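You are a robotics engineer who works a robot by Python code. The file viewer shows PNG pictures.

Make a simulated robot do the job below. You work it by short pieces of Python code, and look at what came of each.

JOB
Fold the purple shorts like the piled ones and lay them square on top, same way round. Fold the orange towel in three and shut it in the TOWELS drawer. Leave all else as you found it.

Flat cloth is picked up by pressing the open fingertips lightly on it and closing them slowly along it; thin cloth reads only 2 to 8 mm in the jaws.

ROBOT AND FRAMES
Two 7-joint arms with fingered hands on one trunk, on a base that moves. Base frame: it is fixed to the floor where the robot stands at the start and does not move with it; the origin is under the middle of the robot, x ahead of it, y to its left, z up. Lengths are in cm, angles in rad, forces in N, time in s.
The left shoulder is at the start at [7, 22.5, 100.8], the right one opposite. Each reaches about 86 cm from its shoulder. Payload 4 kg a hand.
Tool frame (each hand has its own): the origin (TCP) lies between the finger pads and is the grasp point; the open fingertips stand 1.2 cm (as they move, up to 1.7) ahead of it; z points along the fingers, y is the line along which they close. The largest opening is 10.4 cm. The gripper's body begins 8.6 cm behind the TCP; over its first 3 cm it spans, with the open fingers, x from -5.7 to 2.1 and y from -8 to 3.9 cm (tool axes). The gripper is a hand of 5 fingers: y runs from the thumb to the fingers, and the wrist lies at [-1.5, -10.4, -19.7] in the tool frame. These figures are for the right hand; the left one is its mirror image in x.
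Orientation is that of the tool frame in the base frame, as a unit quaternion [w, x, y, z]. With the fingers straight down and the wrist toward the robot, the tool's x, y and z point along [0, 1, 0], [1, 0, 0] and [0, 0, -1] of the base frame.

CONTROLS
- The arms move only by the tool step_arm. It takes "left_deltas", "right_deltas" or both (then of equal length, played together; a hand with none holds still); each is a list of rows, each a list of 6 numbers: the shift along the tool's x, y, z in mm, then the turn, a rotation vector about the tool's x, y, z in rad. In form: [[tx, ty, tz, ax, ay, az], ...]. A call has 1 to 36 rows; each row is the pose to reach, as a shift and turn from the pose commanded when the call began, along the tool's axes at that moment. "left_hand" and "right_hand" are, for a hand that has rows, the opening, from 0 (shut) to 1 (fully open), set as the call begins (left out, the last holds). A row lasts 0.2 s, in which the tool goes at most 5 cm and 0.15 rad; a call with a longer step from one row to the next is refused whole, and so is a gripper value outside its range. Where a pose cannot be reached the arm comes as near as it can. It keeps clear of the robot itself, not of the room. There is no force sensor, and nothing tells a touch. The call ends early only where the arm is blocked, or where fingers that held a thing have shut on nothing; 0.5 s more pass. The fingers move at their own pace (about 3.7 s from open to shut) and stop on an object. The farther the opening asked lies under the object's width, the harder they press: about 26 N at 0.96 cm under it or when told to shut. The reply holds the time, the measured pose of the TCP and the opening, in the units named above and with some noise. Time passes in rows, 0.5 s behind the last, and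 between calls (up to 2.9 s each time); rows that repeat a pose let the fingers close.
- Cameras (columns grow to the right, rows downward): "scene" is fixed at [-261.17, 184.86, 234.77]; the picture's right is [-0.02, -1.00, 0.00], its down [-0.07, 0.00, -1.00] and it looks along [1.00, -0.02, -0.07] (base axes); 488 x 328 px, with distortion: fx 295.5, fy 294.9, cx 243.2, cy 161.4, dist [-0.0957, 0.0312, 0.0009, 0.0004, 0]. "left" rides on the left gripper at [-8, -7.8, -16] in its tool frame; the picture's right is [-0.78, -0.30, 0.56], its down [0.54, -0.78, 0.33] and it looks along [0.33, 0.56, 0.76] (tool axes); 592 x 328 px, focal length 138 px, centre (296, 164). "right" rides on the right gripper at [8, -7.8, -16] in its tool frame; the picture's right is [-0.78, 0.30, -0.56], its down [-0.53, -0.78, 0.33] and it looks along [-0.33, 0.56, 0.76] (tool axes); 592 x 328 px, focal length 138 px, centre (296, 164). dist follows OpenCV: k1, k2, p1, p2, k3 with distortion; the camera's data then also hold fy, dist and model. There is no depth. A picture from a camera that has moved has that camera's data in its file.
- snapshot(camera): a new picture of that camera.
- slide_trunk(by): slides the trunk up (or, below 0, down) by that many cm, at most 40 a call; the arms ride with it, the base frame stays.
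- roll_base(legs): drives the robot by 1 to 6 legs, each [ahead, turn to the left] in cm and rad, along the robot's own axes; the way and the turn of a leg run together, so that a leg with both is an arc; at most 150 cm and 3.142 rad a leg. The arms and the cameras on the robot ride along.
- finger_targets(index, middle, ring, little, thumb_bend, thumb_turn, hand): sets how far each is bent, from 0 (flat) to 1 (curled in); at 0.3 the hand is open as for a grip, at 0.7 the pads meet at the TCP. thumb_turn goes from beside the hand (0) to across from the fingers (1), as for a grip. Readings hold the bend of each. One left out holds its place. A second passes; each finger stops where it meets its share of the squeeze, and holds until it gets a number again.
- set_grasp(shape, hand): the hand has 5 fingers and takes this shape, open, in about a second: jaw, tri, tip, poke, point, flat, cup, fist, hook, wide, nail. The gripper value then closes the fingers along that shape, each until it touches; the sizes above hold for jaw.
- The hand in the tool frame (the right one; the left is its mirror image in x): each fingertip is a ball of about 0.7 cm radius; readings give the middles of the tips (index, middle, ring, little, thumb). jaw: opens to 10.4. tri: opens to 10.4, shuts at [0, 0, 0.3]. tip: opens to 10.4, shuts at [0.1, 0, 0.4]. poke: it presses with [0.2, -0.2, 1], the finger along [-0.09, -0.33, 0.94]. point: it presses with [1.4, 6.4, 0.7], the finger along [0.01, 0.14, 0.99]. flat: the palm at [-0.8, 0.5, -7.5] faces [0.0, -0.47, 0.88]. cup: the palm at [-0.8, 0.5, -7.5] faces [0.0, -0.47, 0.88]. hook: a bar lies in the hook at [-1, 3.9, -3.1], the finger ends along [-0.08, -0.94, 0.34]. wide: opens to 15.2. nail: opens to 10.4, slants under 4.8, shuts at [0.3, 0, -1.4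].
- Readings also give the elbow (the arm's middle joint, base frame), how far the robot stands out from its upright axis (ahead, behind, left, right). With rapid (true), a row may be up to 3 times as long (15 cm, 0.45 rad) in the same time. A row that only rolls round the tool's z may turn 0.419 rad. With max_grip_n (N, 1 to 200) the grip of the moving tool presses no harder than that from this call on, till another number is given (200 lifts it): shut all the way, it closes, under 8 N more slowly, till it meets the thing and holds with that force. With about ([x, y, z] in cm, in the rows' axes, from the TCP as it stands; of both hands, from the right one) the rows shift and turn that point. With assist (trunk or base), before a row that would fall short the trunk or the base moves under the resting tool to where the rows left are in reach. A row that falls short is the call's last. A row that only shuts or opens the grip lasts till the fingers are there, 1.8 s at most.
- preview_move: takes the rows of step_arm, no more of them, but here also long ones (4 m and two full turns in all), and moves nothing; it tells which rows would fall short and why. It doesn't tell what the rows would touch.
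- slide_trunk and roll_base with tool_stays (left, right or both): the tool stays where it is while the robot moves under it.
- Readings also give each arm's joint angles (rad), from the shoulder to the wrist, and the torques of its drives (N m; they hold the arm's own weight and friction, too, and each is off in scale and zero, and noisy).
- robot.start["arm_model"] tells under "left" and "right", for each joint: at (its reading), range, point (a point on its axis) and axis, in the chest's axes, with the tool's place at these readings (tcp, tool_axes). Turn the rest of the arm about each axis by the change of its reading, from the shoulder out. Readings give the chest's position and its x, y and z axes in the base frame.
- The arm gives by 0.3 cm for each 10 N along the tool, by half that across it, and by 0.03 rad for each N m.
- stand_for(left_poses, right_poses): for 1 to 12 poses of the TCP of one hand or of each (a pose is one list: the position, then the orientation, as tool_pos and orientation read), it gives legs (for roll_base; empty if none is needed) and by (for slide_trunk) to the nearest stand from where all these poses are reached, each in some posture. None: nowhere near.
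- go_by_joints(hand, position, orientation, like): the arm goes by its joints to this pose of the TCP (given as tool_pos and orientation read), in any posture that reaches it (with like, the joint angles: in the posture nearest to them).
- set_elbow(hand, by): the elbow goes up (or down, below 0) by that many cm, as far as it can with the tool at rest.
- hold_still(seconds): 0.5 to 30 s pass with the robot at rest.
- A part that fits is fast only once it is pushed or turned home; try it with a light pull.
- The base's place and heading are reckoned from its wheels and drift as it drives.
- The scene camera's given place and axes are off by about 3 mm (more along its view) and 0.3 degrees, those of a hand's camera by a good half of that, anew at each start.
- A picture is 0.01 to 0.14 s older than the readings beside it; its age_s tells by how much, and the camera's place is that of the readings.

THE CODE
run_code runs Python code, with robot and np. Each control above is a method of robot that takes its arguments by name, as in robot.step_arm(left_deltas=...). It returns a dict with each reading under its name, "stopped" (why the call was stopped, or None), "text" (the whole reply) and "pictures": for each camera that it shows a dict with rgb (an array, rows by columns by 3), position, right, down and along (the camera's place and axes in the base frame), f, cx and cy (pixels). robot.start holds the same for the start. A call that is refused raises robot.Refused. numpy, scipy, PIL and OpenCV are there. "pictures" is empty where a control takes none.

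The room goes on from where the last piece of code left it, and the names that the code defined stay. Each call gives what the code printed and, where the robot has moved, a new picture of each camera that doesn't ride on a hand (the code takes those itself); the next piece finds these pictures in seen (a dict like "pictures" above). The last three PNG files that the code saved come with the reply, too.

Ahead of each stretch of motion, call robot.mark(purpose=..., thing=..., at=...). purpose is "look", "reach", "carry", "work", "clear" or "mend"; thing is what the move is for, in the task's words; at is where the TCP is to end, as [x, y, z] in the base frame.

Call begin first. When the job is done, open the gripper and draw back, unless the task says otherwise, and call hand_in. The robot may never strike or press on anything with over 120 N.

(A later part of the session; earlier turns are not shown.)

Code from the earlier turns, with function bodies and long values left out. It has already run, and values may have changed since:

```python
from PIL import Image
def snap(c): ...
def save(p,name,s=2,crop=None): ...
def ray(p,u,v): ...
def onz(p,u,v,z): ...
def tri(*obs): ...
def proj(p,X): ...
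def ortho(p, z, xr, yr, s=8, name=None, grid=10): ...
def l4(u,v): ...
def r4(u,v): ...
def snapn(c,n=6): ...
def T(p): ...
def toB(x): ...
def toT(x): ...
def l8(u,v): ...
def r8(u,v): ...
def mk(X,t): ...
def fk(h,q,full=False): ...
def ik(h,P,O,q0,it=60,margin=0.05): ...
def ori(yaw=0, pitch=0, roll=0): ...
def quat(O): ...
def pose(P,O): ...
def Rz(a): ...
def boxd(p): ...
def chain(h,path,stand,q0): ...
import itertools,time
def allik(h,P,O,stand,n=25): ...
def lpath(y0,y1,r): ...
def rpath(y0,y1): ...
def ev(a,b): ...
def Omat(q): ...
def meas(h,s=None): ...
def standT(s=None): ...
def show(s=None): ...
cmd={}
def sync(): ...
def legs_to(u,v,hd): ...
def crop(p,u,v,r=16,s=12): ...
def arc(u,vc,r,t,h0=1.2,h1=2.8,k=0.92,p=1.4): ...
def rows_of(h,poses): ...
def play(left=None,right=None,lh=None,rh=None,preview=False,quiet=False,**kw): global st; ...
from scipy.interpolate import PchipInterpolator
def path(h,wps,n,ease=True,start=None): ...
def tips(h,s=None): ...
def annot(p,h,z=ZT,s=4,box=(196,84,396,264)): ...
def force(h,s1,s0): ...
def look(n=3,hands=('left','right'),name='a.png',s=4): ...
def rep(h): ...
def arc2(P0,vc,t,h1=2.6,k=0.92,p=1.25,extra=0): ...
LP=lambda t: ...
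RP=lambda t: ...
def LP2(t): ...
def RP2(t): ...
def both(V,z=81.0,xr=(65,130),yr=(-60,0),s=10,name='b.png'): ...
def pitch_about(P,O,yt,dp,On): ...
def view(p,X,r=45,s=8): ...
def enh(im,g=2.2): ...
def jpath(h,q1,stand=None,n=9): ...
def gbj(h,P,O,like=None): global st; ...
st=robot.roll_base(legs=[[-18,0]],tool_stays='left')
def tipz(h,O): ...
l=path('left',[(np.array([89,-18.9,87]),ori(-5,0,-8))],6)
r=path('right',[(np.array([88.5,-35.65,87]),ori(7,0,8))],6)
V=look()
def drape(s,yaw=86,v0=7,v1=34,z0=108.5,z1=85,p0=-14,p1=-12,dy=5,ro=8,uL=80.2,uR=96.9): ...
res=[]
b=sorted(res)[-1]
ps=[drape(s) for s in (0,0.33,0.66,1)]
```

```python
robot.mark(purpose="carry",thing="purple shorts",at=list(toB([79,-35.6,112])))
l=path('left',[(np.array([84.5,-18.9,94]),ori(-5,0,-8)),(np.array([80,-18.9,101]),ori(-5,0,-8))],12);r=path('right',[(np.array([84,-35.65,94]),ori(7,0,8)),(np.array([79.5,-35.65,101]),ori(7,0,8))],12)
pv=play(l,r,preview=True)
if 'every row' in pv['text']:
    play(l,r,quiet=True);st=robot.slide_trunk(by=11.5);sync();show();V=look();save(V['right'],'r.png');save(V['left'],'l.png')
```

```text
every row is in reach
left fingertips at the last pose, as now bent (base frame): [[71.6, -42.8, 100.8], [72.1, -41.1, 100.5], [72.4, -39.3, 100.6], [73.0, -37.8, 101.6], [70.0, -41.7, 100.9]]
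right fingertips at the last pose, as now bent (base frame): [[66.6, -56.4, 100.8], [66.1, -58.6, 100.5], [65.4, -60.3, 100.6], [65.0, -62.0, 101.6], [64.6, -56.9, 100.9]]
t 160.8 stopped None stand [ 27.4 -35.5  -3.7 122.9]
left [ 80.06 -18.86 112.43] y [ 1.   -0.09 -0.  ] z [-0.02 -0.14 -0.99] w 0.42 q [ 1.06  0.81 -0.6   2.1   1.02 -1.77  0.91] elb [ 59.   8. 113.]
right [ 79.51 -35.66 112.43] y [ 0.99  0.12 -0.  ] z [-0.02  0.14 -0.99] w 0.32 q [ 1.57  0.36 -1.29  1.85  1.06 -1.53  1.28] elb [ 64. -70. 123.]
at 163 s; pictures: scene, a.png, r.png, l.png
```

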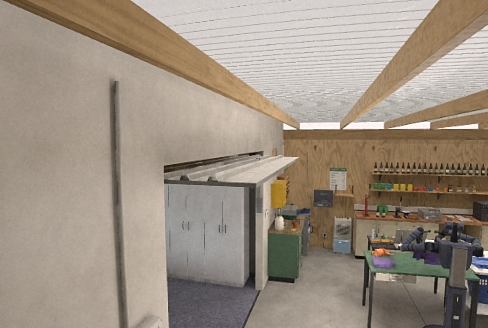

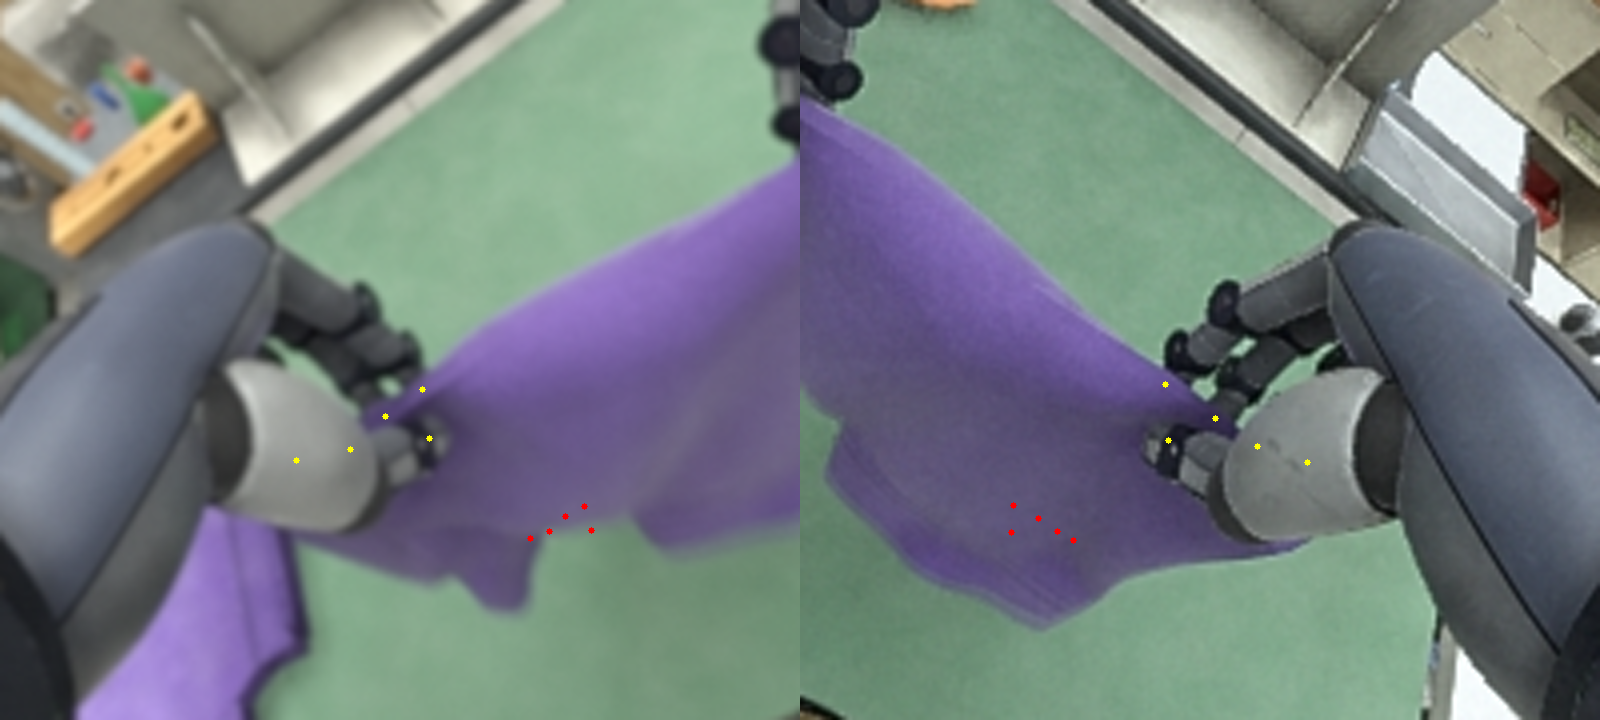

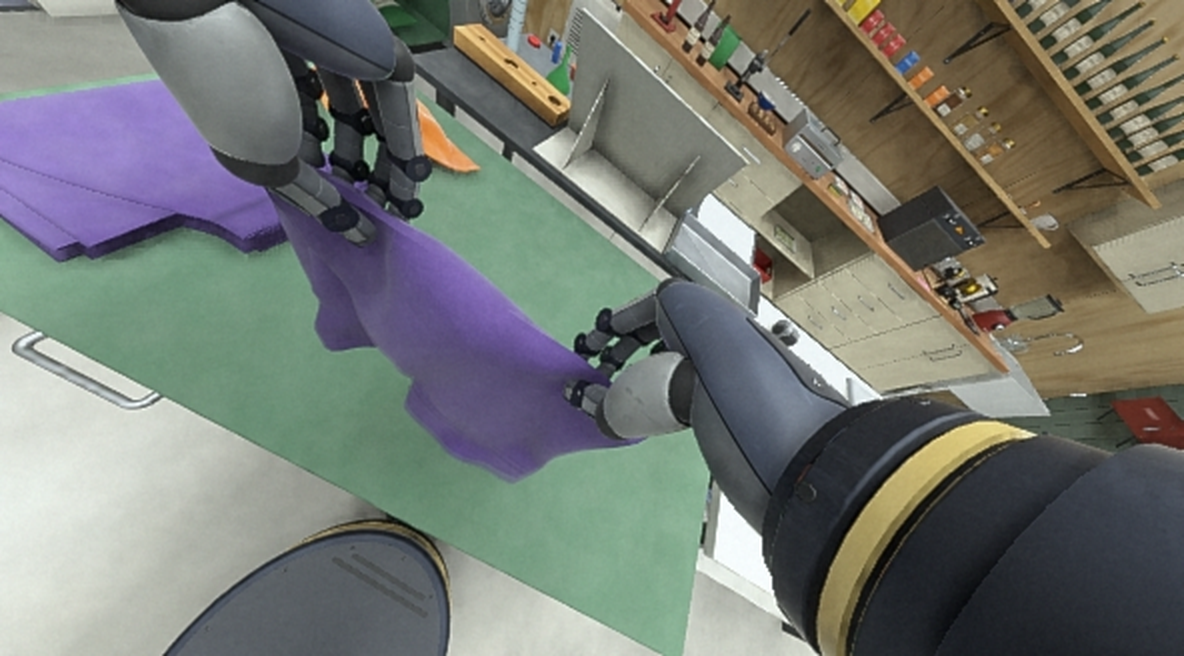

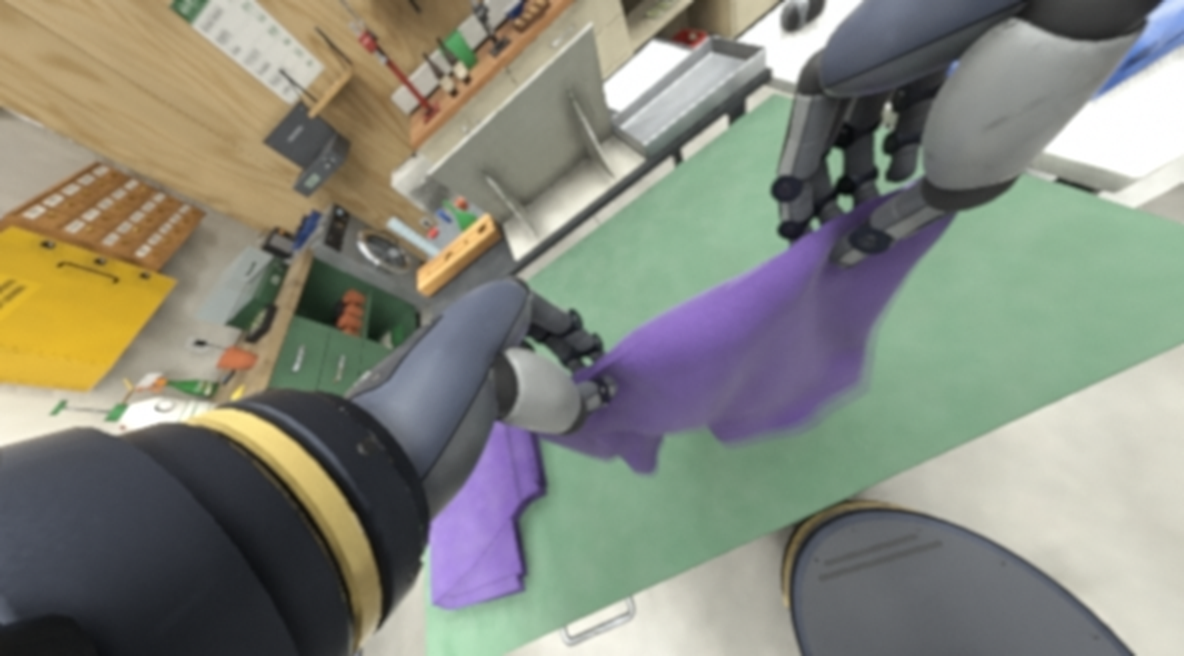

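```python
def pair(mid,yaw,pit,sep=16.7,dy=5.5,ro=8):
    a=np.radians(yaw);lft=np.array([-np.sin(a),np.cos(a),0]);mid=np.array(mid,float)
    return (mid+lft*sep/2,ori(yaw-dy,pit,-ro)),(mid-lft*sep/2,ori(yaw+dy,pit,ro))
def pairpath(a,b,n,ease=True,**kw):
    t=np.arange(1,n+1)/n
    if ease: t=0.3*t+0.7*(0.5-0.5*np.cos(np.pi*t))
    ps=[]
    for s in t:
        x=np.array(a,float)*(1-s)+np.array(b,float)*s;ps.append(pair(x[:3],x[3],x[4],**kw))
    return [p[0] for p in ps],[p[1] for p in ps]
def curpair():
    a,b=cmd['left'][0],cmd['right'][0];d=a-b;yaw=np.degrees(np.arctan2(-d[0],d[1]))
    pit=np.degrees(np.arcsin((cmd['left'][1][2,1]+cmd['right'][1][2,1])/2))
    return np.r_[(a+b)/2,yaw,pit]
SB=(47,-8,48);s0=standT()
midR=Rz(-SB[2])@(np.array([88.5,9,0])-[SB[0],SB[1],0]);midT=Rz(s0[2])@midR+[s0[0],s0[1],112.4]
print(curpair(),midR,midT)
l,r=pairpath(curpair(),np.r_[midT,88-SB[2]+s0[2],-6],18)
pv=play(l,r,preview=True)
```

```text
[ 79.78 -27.26 112.43  -1.88  -0.25] [ 40.4  -19.47   0.  ] [ 66.42 -57.5  112.4 ]
every row is in reach
left fingertips at the last pose, as now bent (base frame): [[44.9, -67.2, 112.1], [44.3, -65.5, 111.9], [43.4, -63.9, 112.0], [43.2, -62.2, 113.0], [43.0, -67.2, 112.4]]
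right fingertips at the last pose, as now bent (base frame): [[49.4, -80.8, 112.1], [50.3, -82.9, 111.8], [50.8, -84.7, 111.9], [51.5, -86.2, 113.0], [48.1, -82.3, 112.4]]
at 163 s; pictures: scene
```

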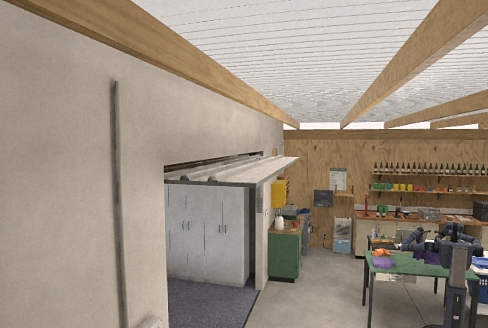

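```python
robot.mark(purpose="carry",thing="purple shorts",at=list(toB([96.9,9,112.4])))
st=robot.roll_base(legs=[[0,0.58]],tool_stays='both');sync();show()
s0=standT();midT=Rz(s0[2])@midR+[s0[0],s0[1],112.4];print(curpair(),midT,np.linalg.norm(cmd['left'][0]-cmd['right'][0]))
l,r=pairpath(curpair(),np.r_[midT,88-SB[2]+s0[2],-6],16)
pv=play(l,r,preview=True)
```

```text
t 168.4 stopped None stand [ 27.3 -35.5  28.2 122.9]
left [ 80.28 -19.65 112.53] y [ 0.99 -0.1   0.  ] z [-0.01 -0.14 -0.99] w 0.42 q [ 1.29  0.05 -0.93  1.56  0.91 -1.58  0.65] elb [ 51.   3. 115.]
right [ 79.49 -36.37 112.46] y [ 0.99  0.11 -0.  ] z [-0.02  0.14 -0.99] w 0.32 q [ 1.5   1.18 -1.13  2.34  1.16 -1.68  1.48] elb [ 71. -71. 123.]
[ 79.89 -28.01 112.49  -2.72   0.01] [ 72.07 -33.57 112.4 ] 16.740445035900326
every row is in reach
left fingertips at the last pose, as now bent (base frame): [[53.7, -47.8, 112.0], [52.3, -46.7, 111.8], [50.7, -45.8, 111.9], [49.7, -44.5, 113.0], [52.1, -48.8, 112.3]]
right fingertips at the last pose, as now bent (base frame): [[64.8, -57.1, 112.1], [66.6, -58.4, 111.8], [68.0, -59.7, 111.9], [69.4, -60.6, 113.0], [64.4, -59.1, 112.4]]
at 169 s; pictures: scene
```

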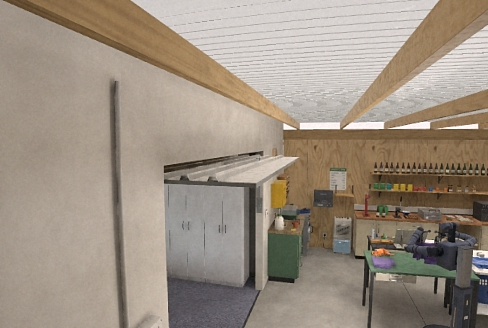

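```python
play(l,r,quiet=True)
lg=legs_to(*SB);print(lg)
st=robot.roll_base(legs=lg);sync();show()
V=look(n=2);both(V,82.5,(60,135),(-10,50),11);save(V['right'],'r.png')
```

```text
[[0, 0.5669530304422477], [33.9135314893121, -0.2211949894849695]]
t 176.9 stopped None stand [ 47.2  -7.9  47.6 122.9]
left [ 80.75   9.36 112.41] y [ 0.14  0.98 -0.1 ] z [ 0.12 -0.12 -0.99] w 0.14 q [ 1.93 -0.19 -1.49  1.82  1.52 -1.9   2.6 ] elb [ 62.  29. 134.]
right [ 97.43   8.67 112.41] y [-0.05  0.99 -0.1 ] z [-0.13 -0.11 -0.99] w 0.17 q [ 1.43  1.23 -1.08  1.96  1.8  -1.38  0.01] elb [100. -29. 122.]
at 178 s; pictures: scene, a.png, b.png, r.png
```

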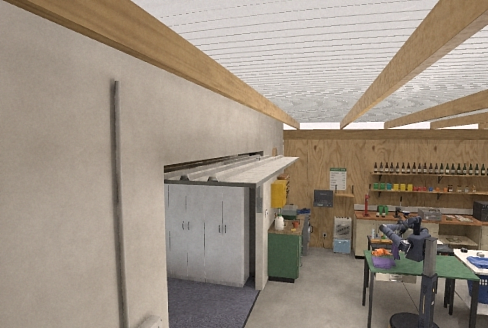

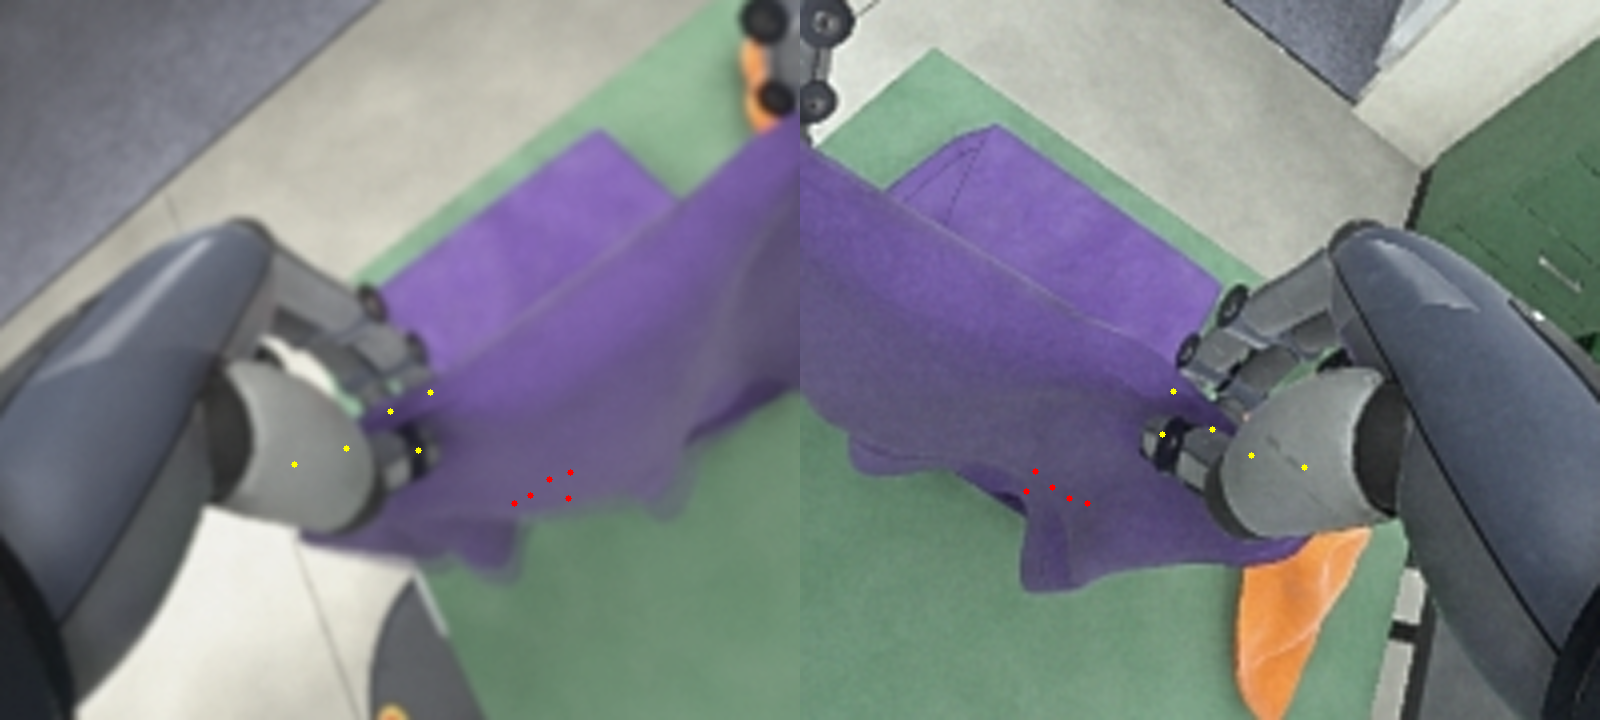

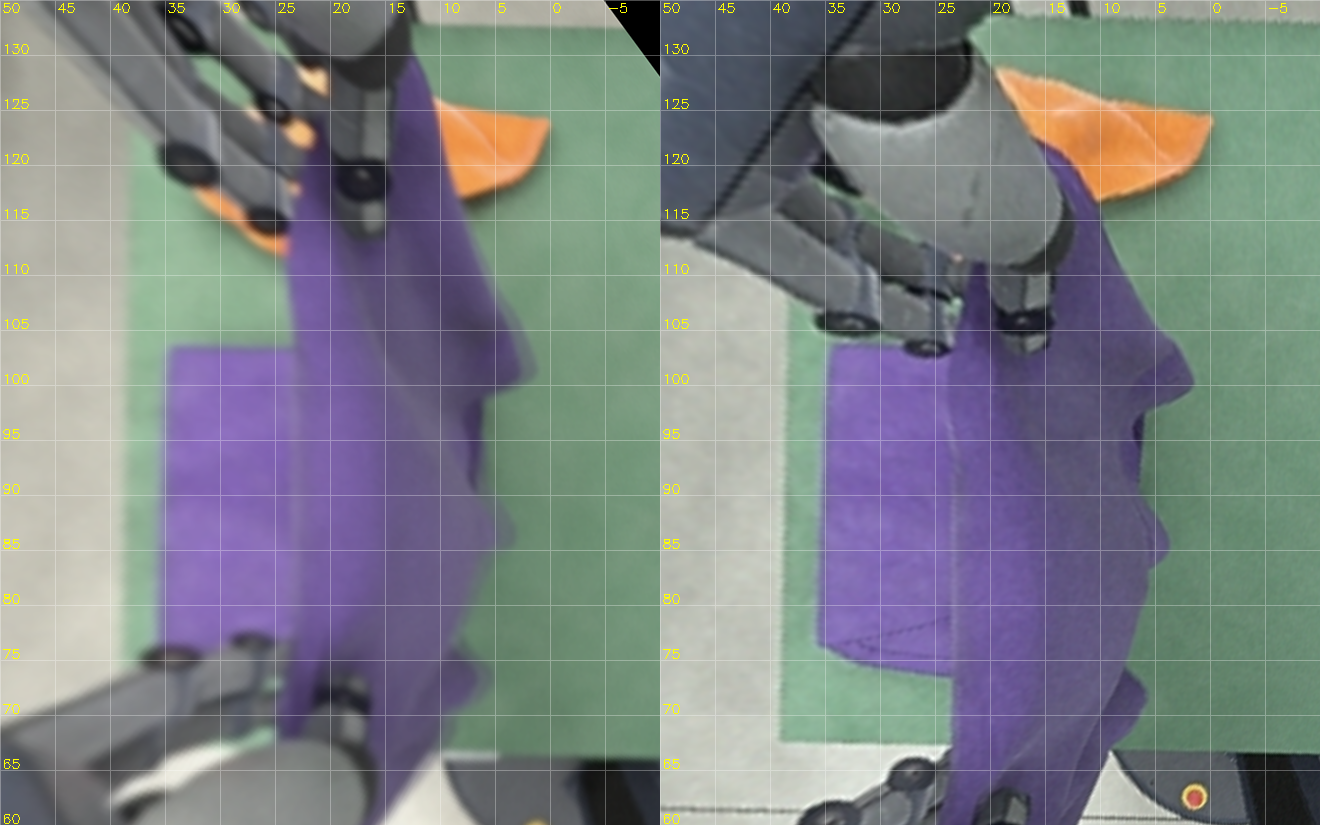

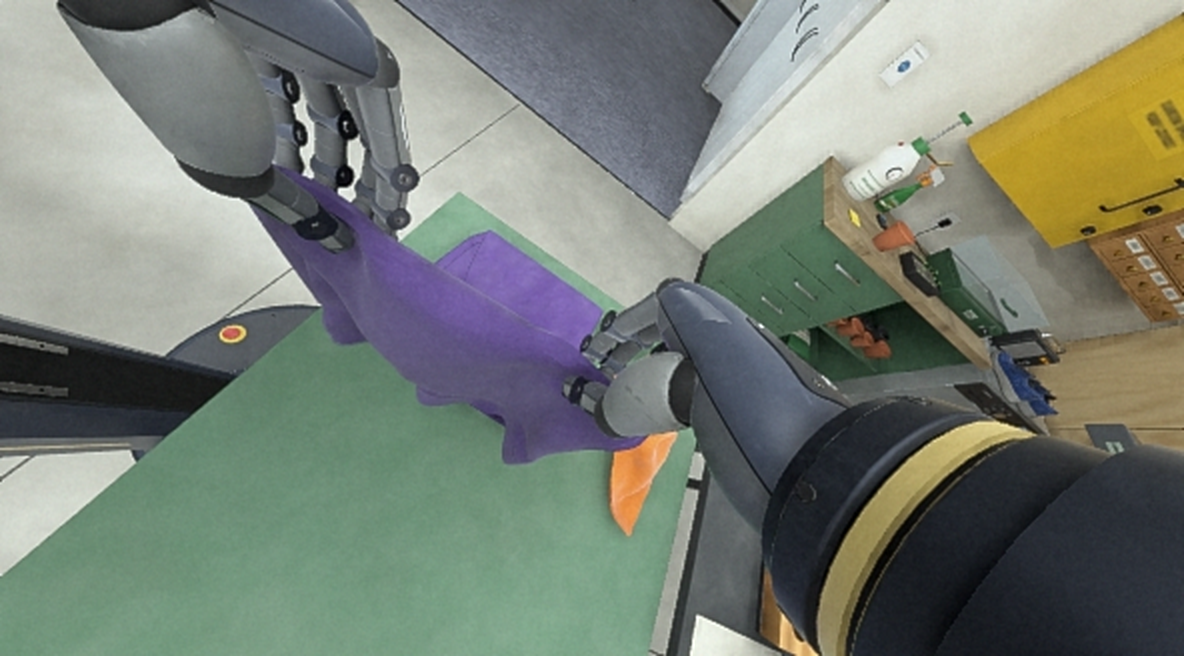

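```python
def midat(v,z): return [89.45-(32.5-v)*0.047,v,z]
way=np.array([[9.0,112.4],[10.5,106],[15.3,99.5],[23,92.5],[28.3,87.8],[30.5,86.0]])
d=np.r_[0,np.cumsum(np.linalg.norm(np.diff(way,axis=0),axis=1))];f=PchipInterpolator(d/d[-1],way)
c0=curpair();n=26;t=np.arange(1,n+1)/n;t=0.5*t+0.5*(0.5-0.5*np.cos(np.pi*t))
ps=[]
for s in t:
    m=np.array(midat(*f(s)));k=max(0,1-s/0.15);m[0]+=k*(c0[0]-midat(9,0)[0])
    ps.append(pair(m,87.3+k*(c0[3]-87.3),-6-12*s))
l=[p[0] for p in ps];r=[p[1] for p in ps]
pv=play(l,r,preview=True)
if 'every row' in pv['text']:
    robot.mark(purpose="carry",thing="purple shorts",at=list(toB(r[-1][0])))
    play(l,r);V=look(n=3);both(V,83.5,(64,110),(0,44),15);save(V['right'],'r.png')
```

```text
every row is in reach
left fingertips at the last pose, as now bent (base frame): [[87.7, 6.0, 85.4], [86.0, 6.7, 85.1], [84.1, 7.2, 85.3], [82.8, 8.1, 86.4], [85.9, 4.8, 86.1]]
right fingertips at the last pose, as now bent (base frame): [[101.6, 1.0, 85.3], [103.3, 0.1, 85.4], [104.9, -0.6, 85.6], [106.6, -0.6, 86.5], [101.3, -0.6, 86.1]]
t 184.4 stopped None stand [ 47.2  -7.9  47.6 123.1]
left [80.98 30.94 85.98] y [ 0.14  0.94 -0.31] z [ 0.1  -0.32 -0.94] w 0.1 q [ 1.44  0.31 -1.89  1.67  1.03 -1.29  2.19] elb [ 51.  42. 118.]
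right [97.63 30.14 86.02] y [-0.05  0.95 -0.31] z [-0.12 -0.31 -0.94] w 0.17 q [ 1.19  0.42 -1.36  1.07  1.42 -1.13 -0.14] elb [ 97.  -4. 112.]
at 184 s; pictures: scene, a.png, b.png, r.png
```

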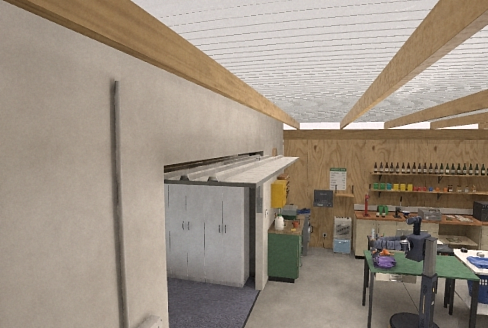

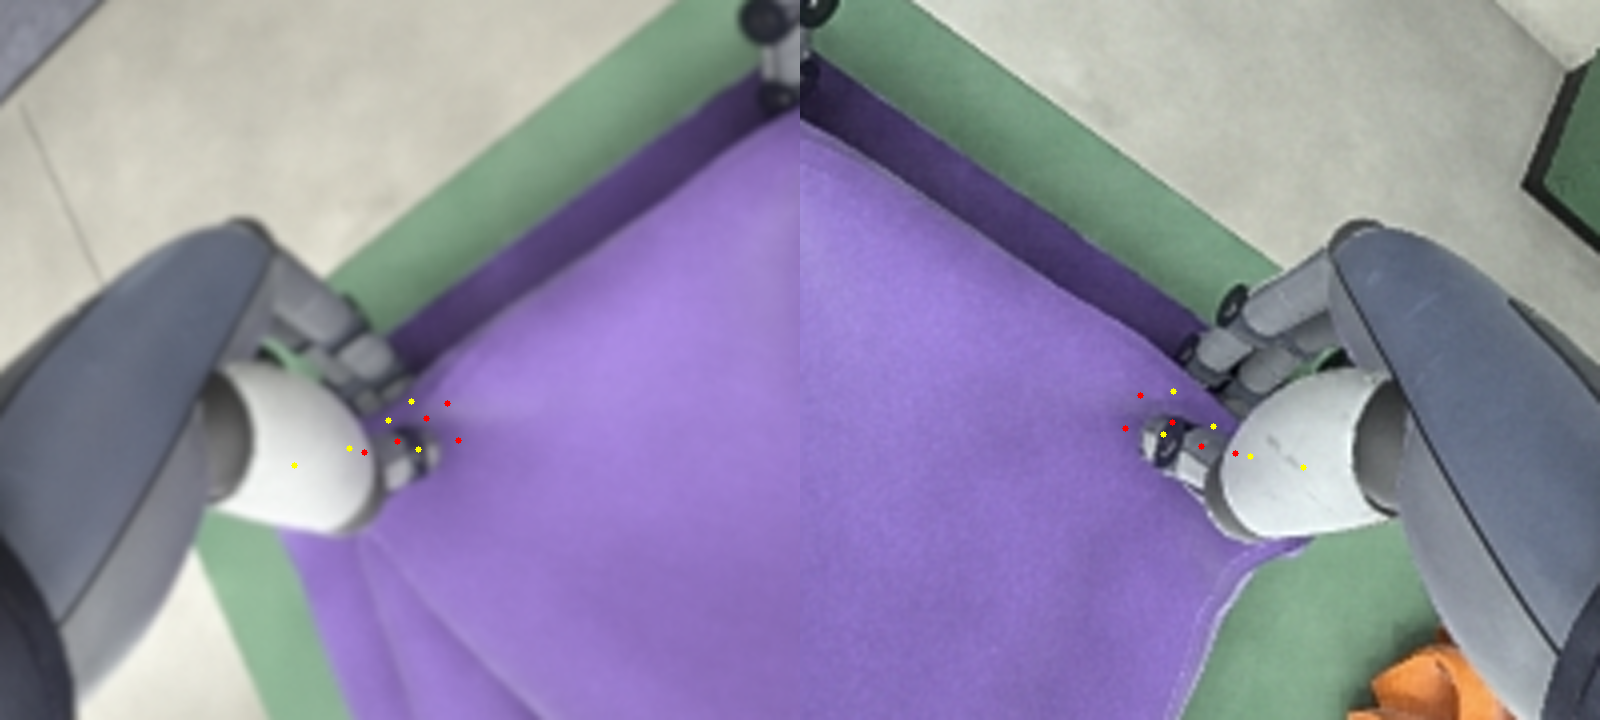

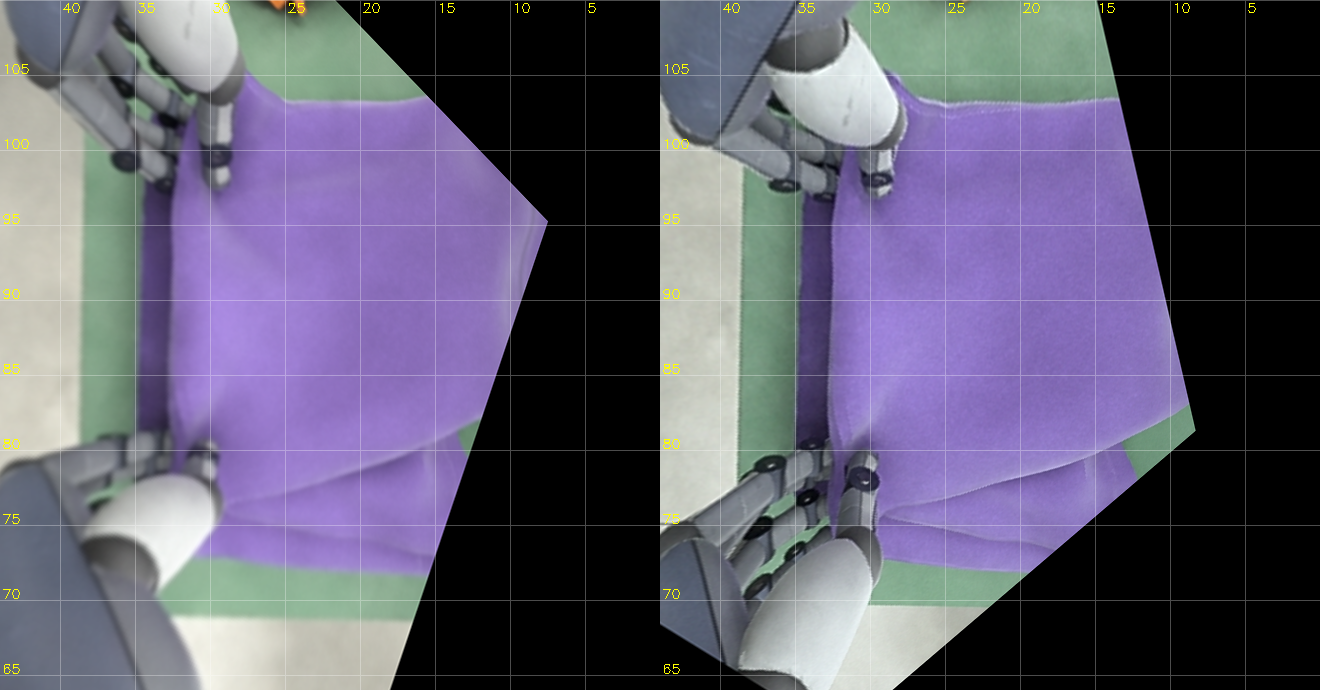

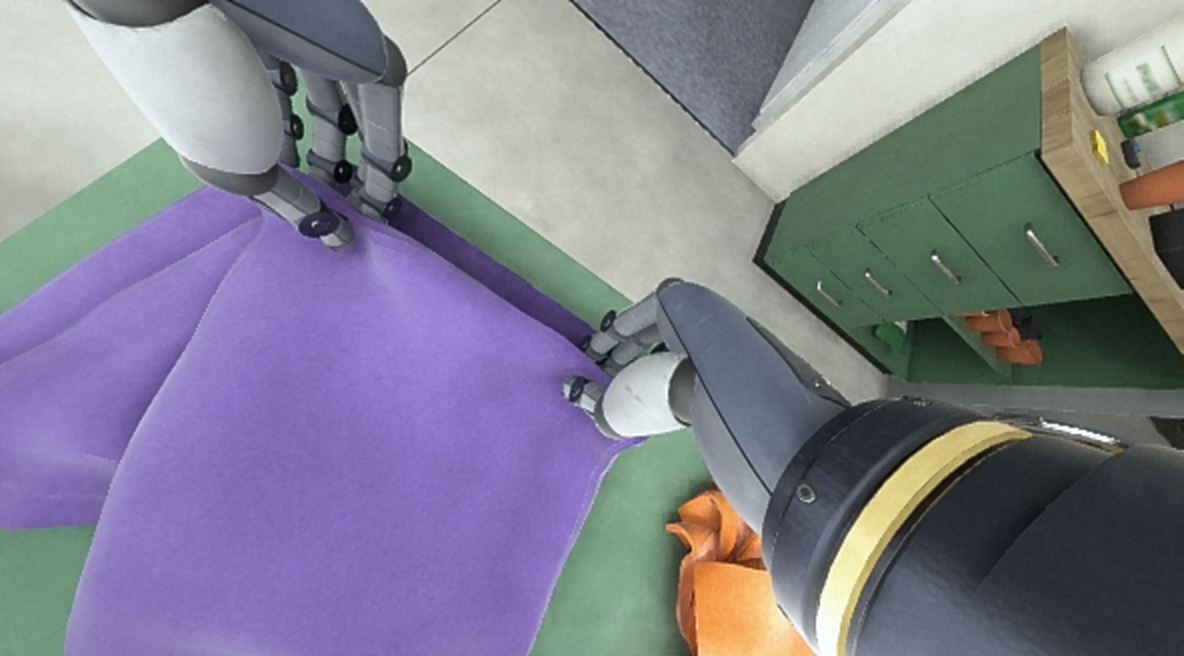

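```python
l,r=pairpath(curpair(),np.r_[midat(32.3,85.4),87.3,-20],5)
play(l,r,quiet=True)
robot.mark(purpose="clear",thing="purple shorts",at=list(toB([97.7,33.5,86])))
l,r=pairpath(curpair(),np.r_[midat(32.3,85.4),87.3,-20],2,False)
l2,r2=pairpath(curpair(),np.r_[midat(33.6,86.0),87.3,-18],6,False)
play(l+l2,r+r2,lh=0.42,rh=0.42);V=look(n=3);both(V,84,(64,110),(0,44),15)
```

```text
t 188.6 stopped None stand [ 47.2  -7.9  47.6 123. ]
left [81.16 33.99 85.97] y [ 0.13  0.94 -0.31] z [ 0.09 -0.33 -0.94] w 4.48 q [ 1.45  0.34 -1.89  1.61  1.07 -1.24  2.1 ] elb [ 50.  42. 119.]
right [97.78 33.22 85.96] y [-0.05  0.95 -0.31] z [-0.12 -0.31 -0.94] w 4.44 q [ 1.22  0.3  -1.35  0.88  1.44 -1.14 -0.21] elb [ 95.  -0. 112.]
at 189 s; pictures: scene, a.png, b.png
```

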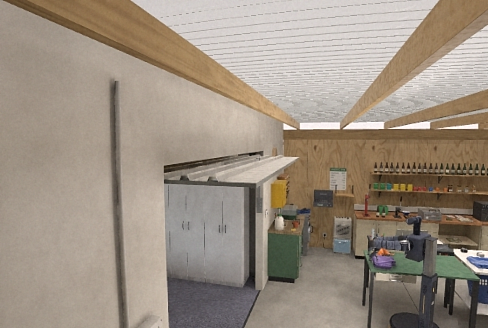

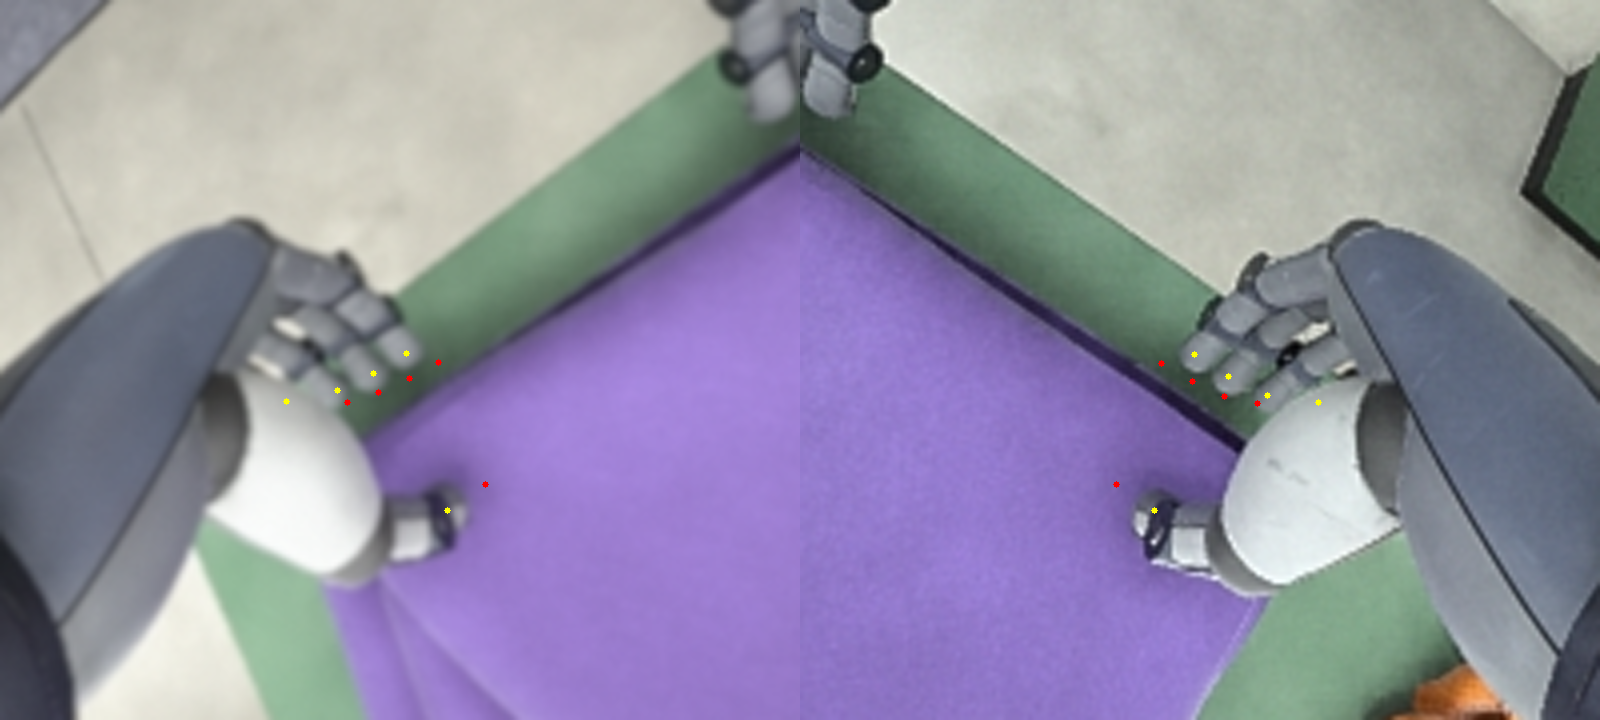

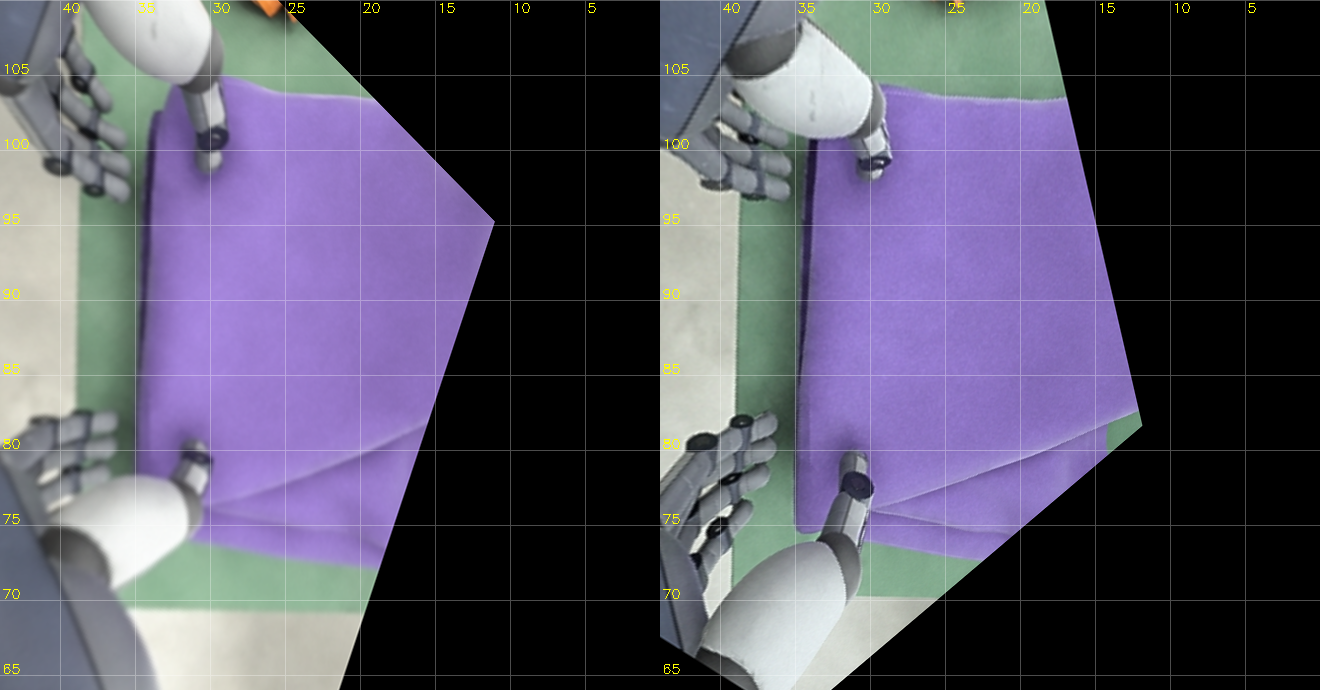

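```python
robot.mark(purpose="reach",thing="orange towel",at=list(toB([112,4,98])))
l=path('left',[(cmd['left'][0]+[0,0,5],ori(82,-12,-8)),(np.array([88,22,101]),ori(25,0,-3))],16)
r=path('right',[(cmd['right'][0]+[0,0,5],ori(92,-12,8)),(np.array([112,2,99]),ori(45,0,3))],16)
pv=play(l,r,preview=True)
if 'every row' in pv['text']:
    play(l,r);V=look(n=5);both(V,84,(64,140),(-10,44),12);save(V['right'],'r.png');print([V[h]['position'] for h in V])
```

```text
every row is in reach
left fingertips at the last pose, as now bent (base frame): [[93.5, -5.2, 100.6], [93.3, -3.5, 100.5], [93.2, -1.9, 100.8], [93.0, -0.3, 102.0], [87.6, -5.4, 100.7]]
right fingertips at the last pose, as now bent (base frame): [[109.8, -29.3, 98.6], [110.6, -30.8, 98.5], [111.4, -32.3, 98.7], [112.4, -33.6, 100.0], [104.9, -32.6, 98.7]]
t 192.3 stopped None stand [ 47.2  -7.9  47.6 123. ]
left [ 87.99  21.94 100.99] y [0.91 0.42 0.  ] z [ 0.02 -0.05 -1.  ] w 4.48 q [ 1.74  0.18 -1.82  1.82  1.03 -1.11  1.46] elb [ 55.  39. 128.]
right [112.06   1.99  98.99] y [0.71 0.71 0.  ] z [-0.04  0.04 -1.  ] w 4.44 q [ 1.15  1.49 -1.26  1.96  1.16 -0.9   0.65] elb [ 96. -36. 122.]
[array([ 83.96,  12.14, 117.4 ]), array([101.48,   1.6 , 115.36])]
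at 192 s; pictures: scene, a.png, b.png, r.png
```

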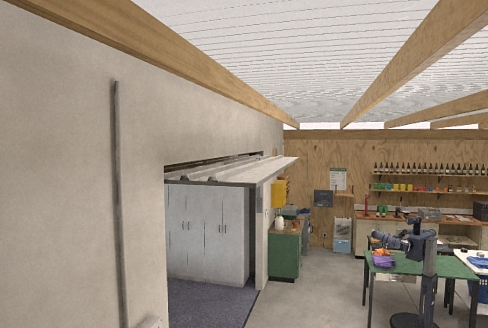

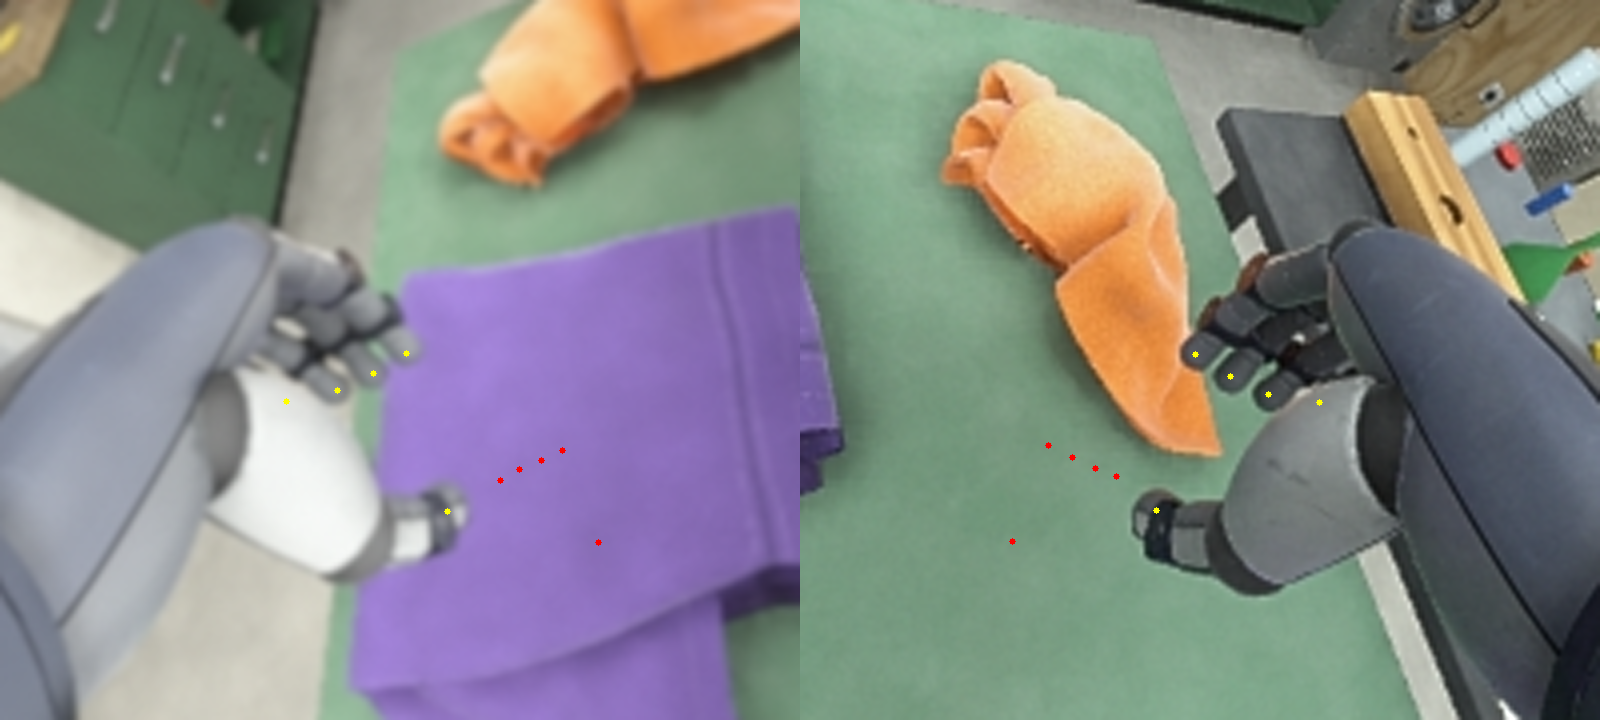

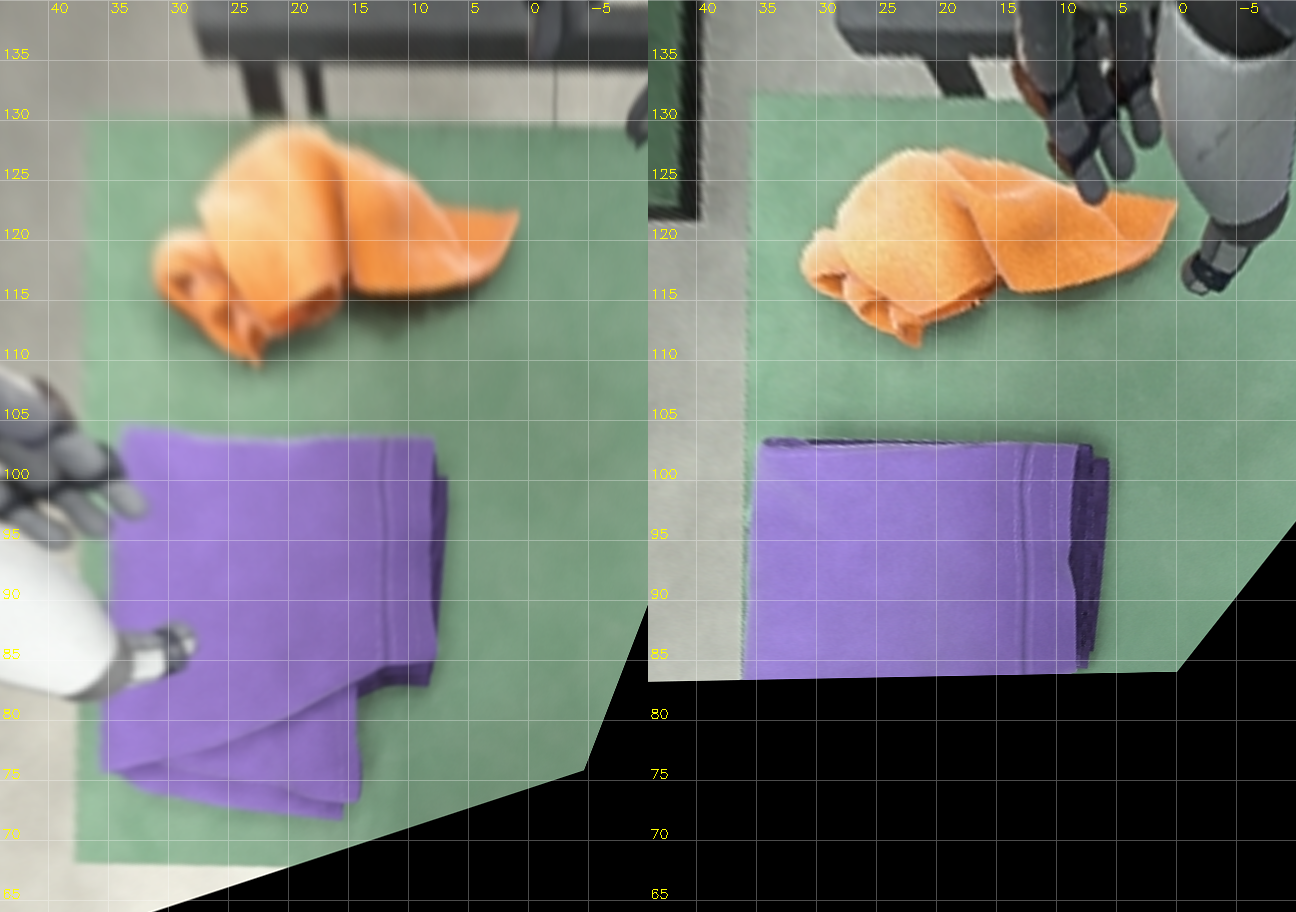

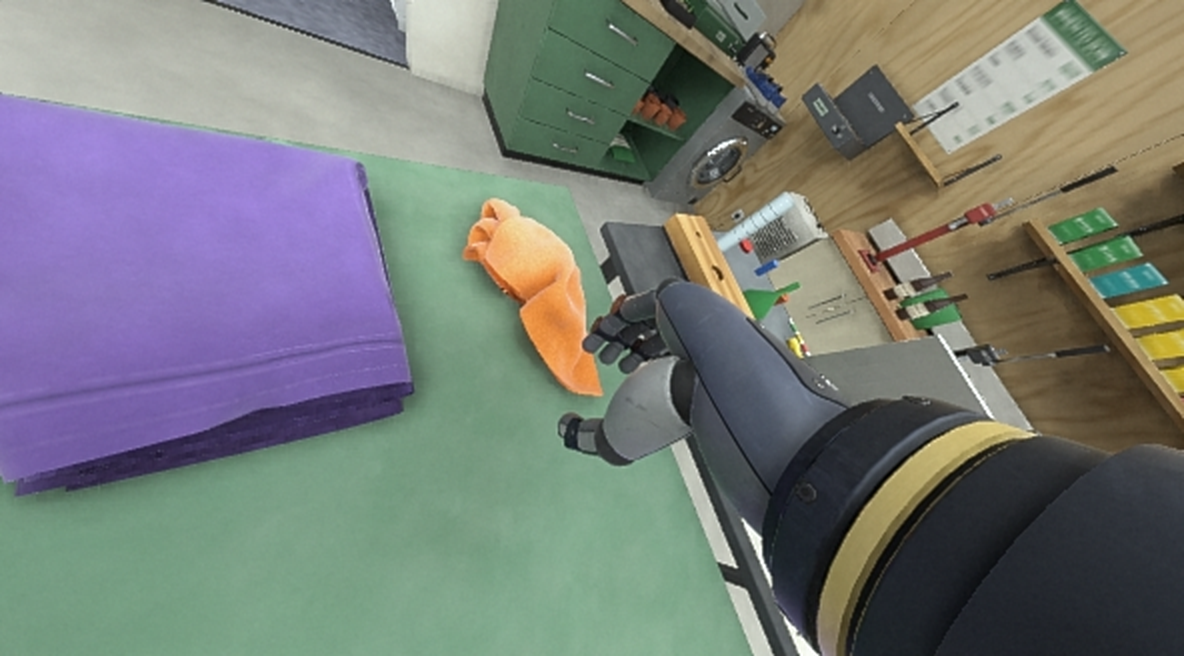

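```python
V={h:T(snapn(h,12)) for h in ('left','right')};VT=V
Image.fromarray(enh(view(V['right'],[119,15,84],62,10),1.6)).save('c.png')
Image.fromarray(enh(view(V['left'],[119,15,84],62,10),1.6)).save('d.png')
print([proj(V[h],[119,15,84]) for h in V])
```

```text
[array([354.51,  96.61,  40.73]), array([268.7 , 148.77,  37.39])]
at 192 s; pictures: c.png, d.png
```

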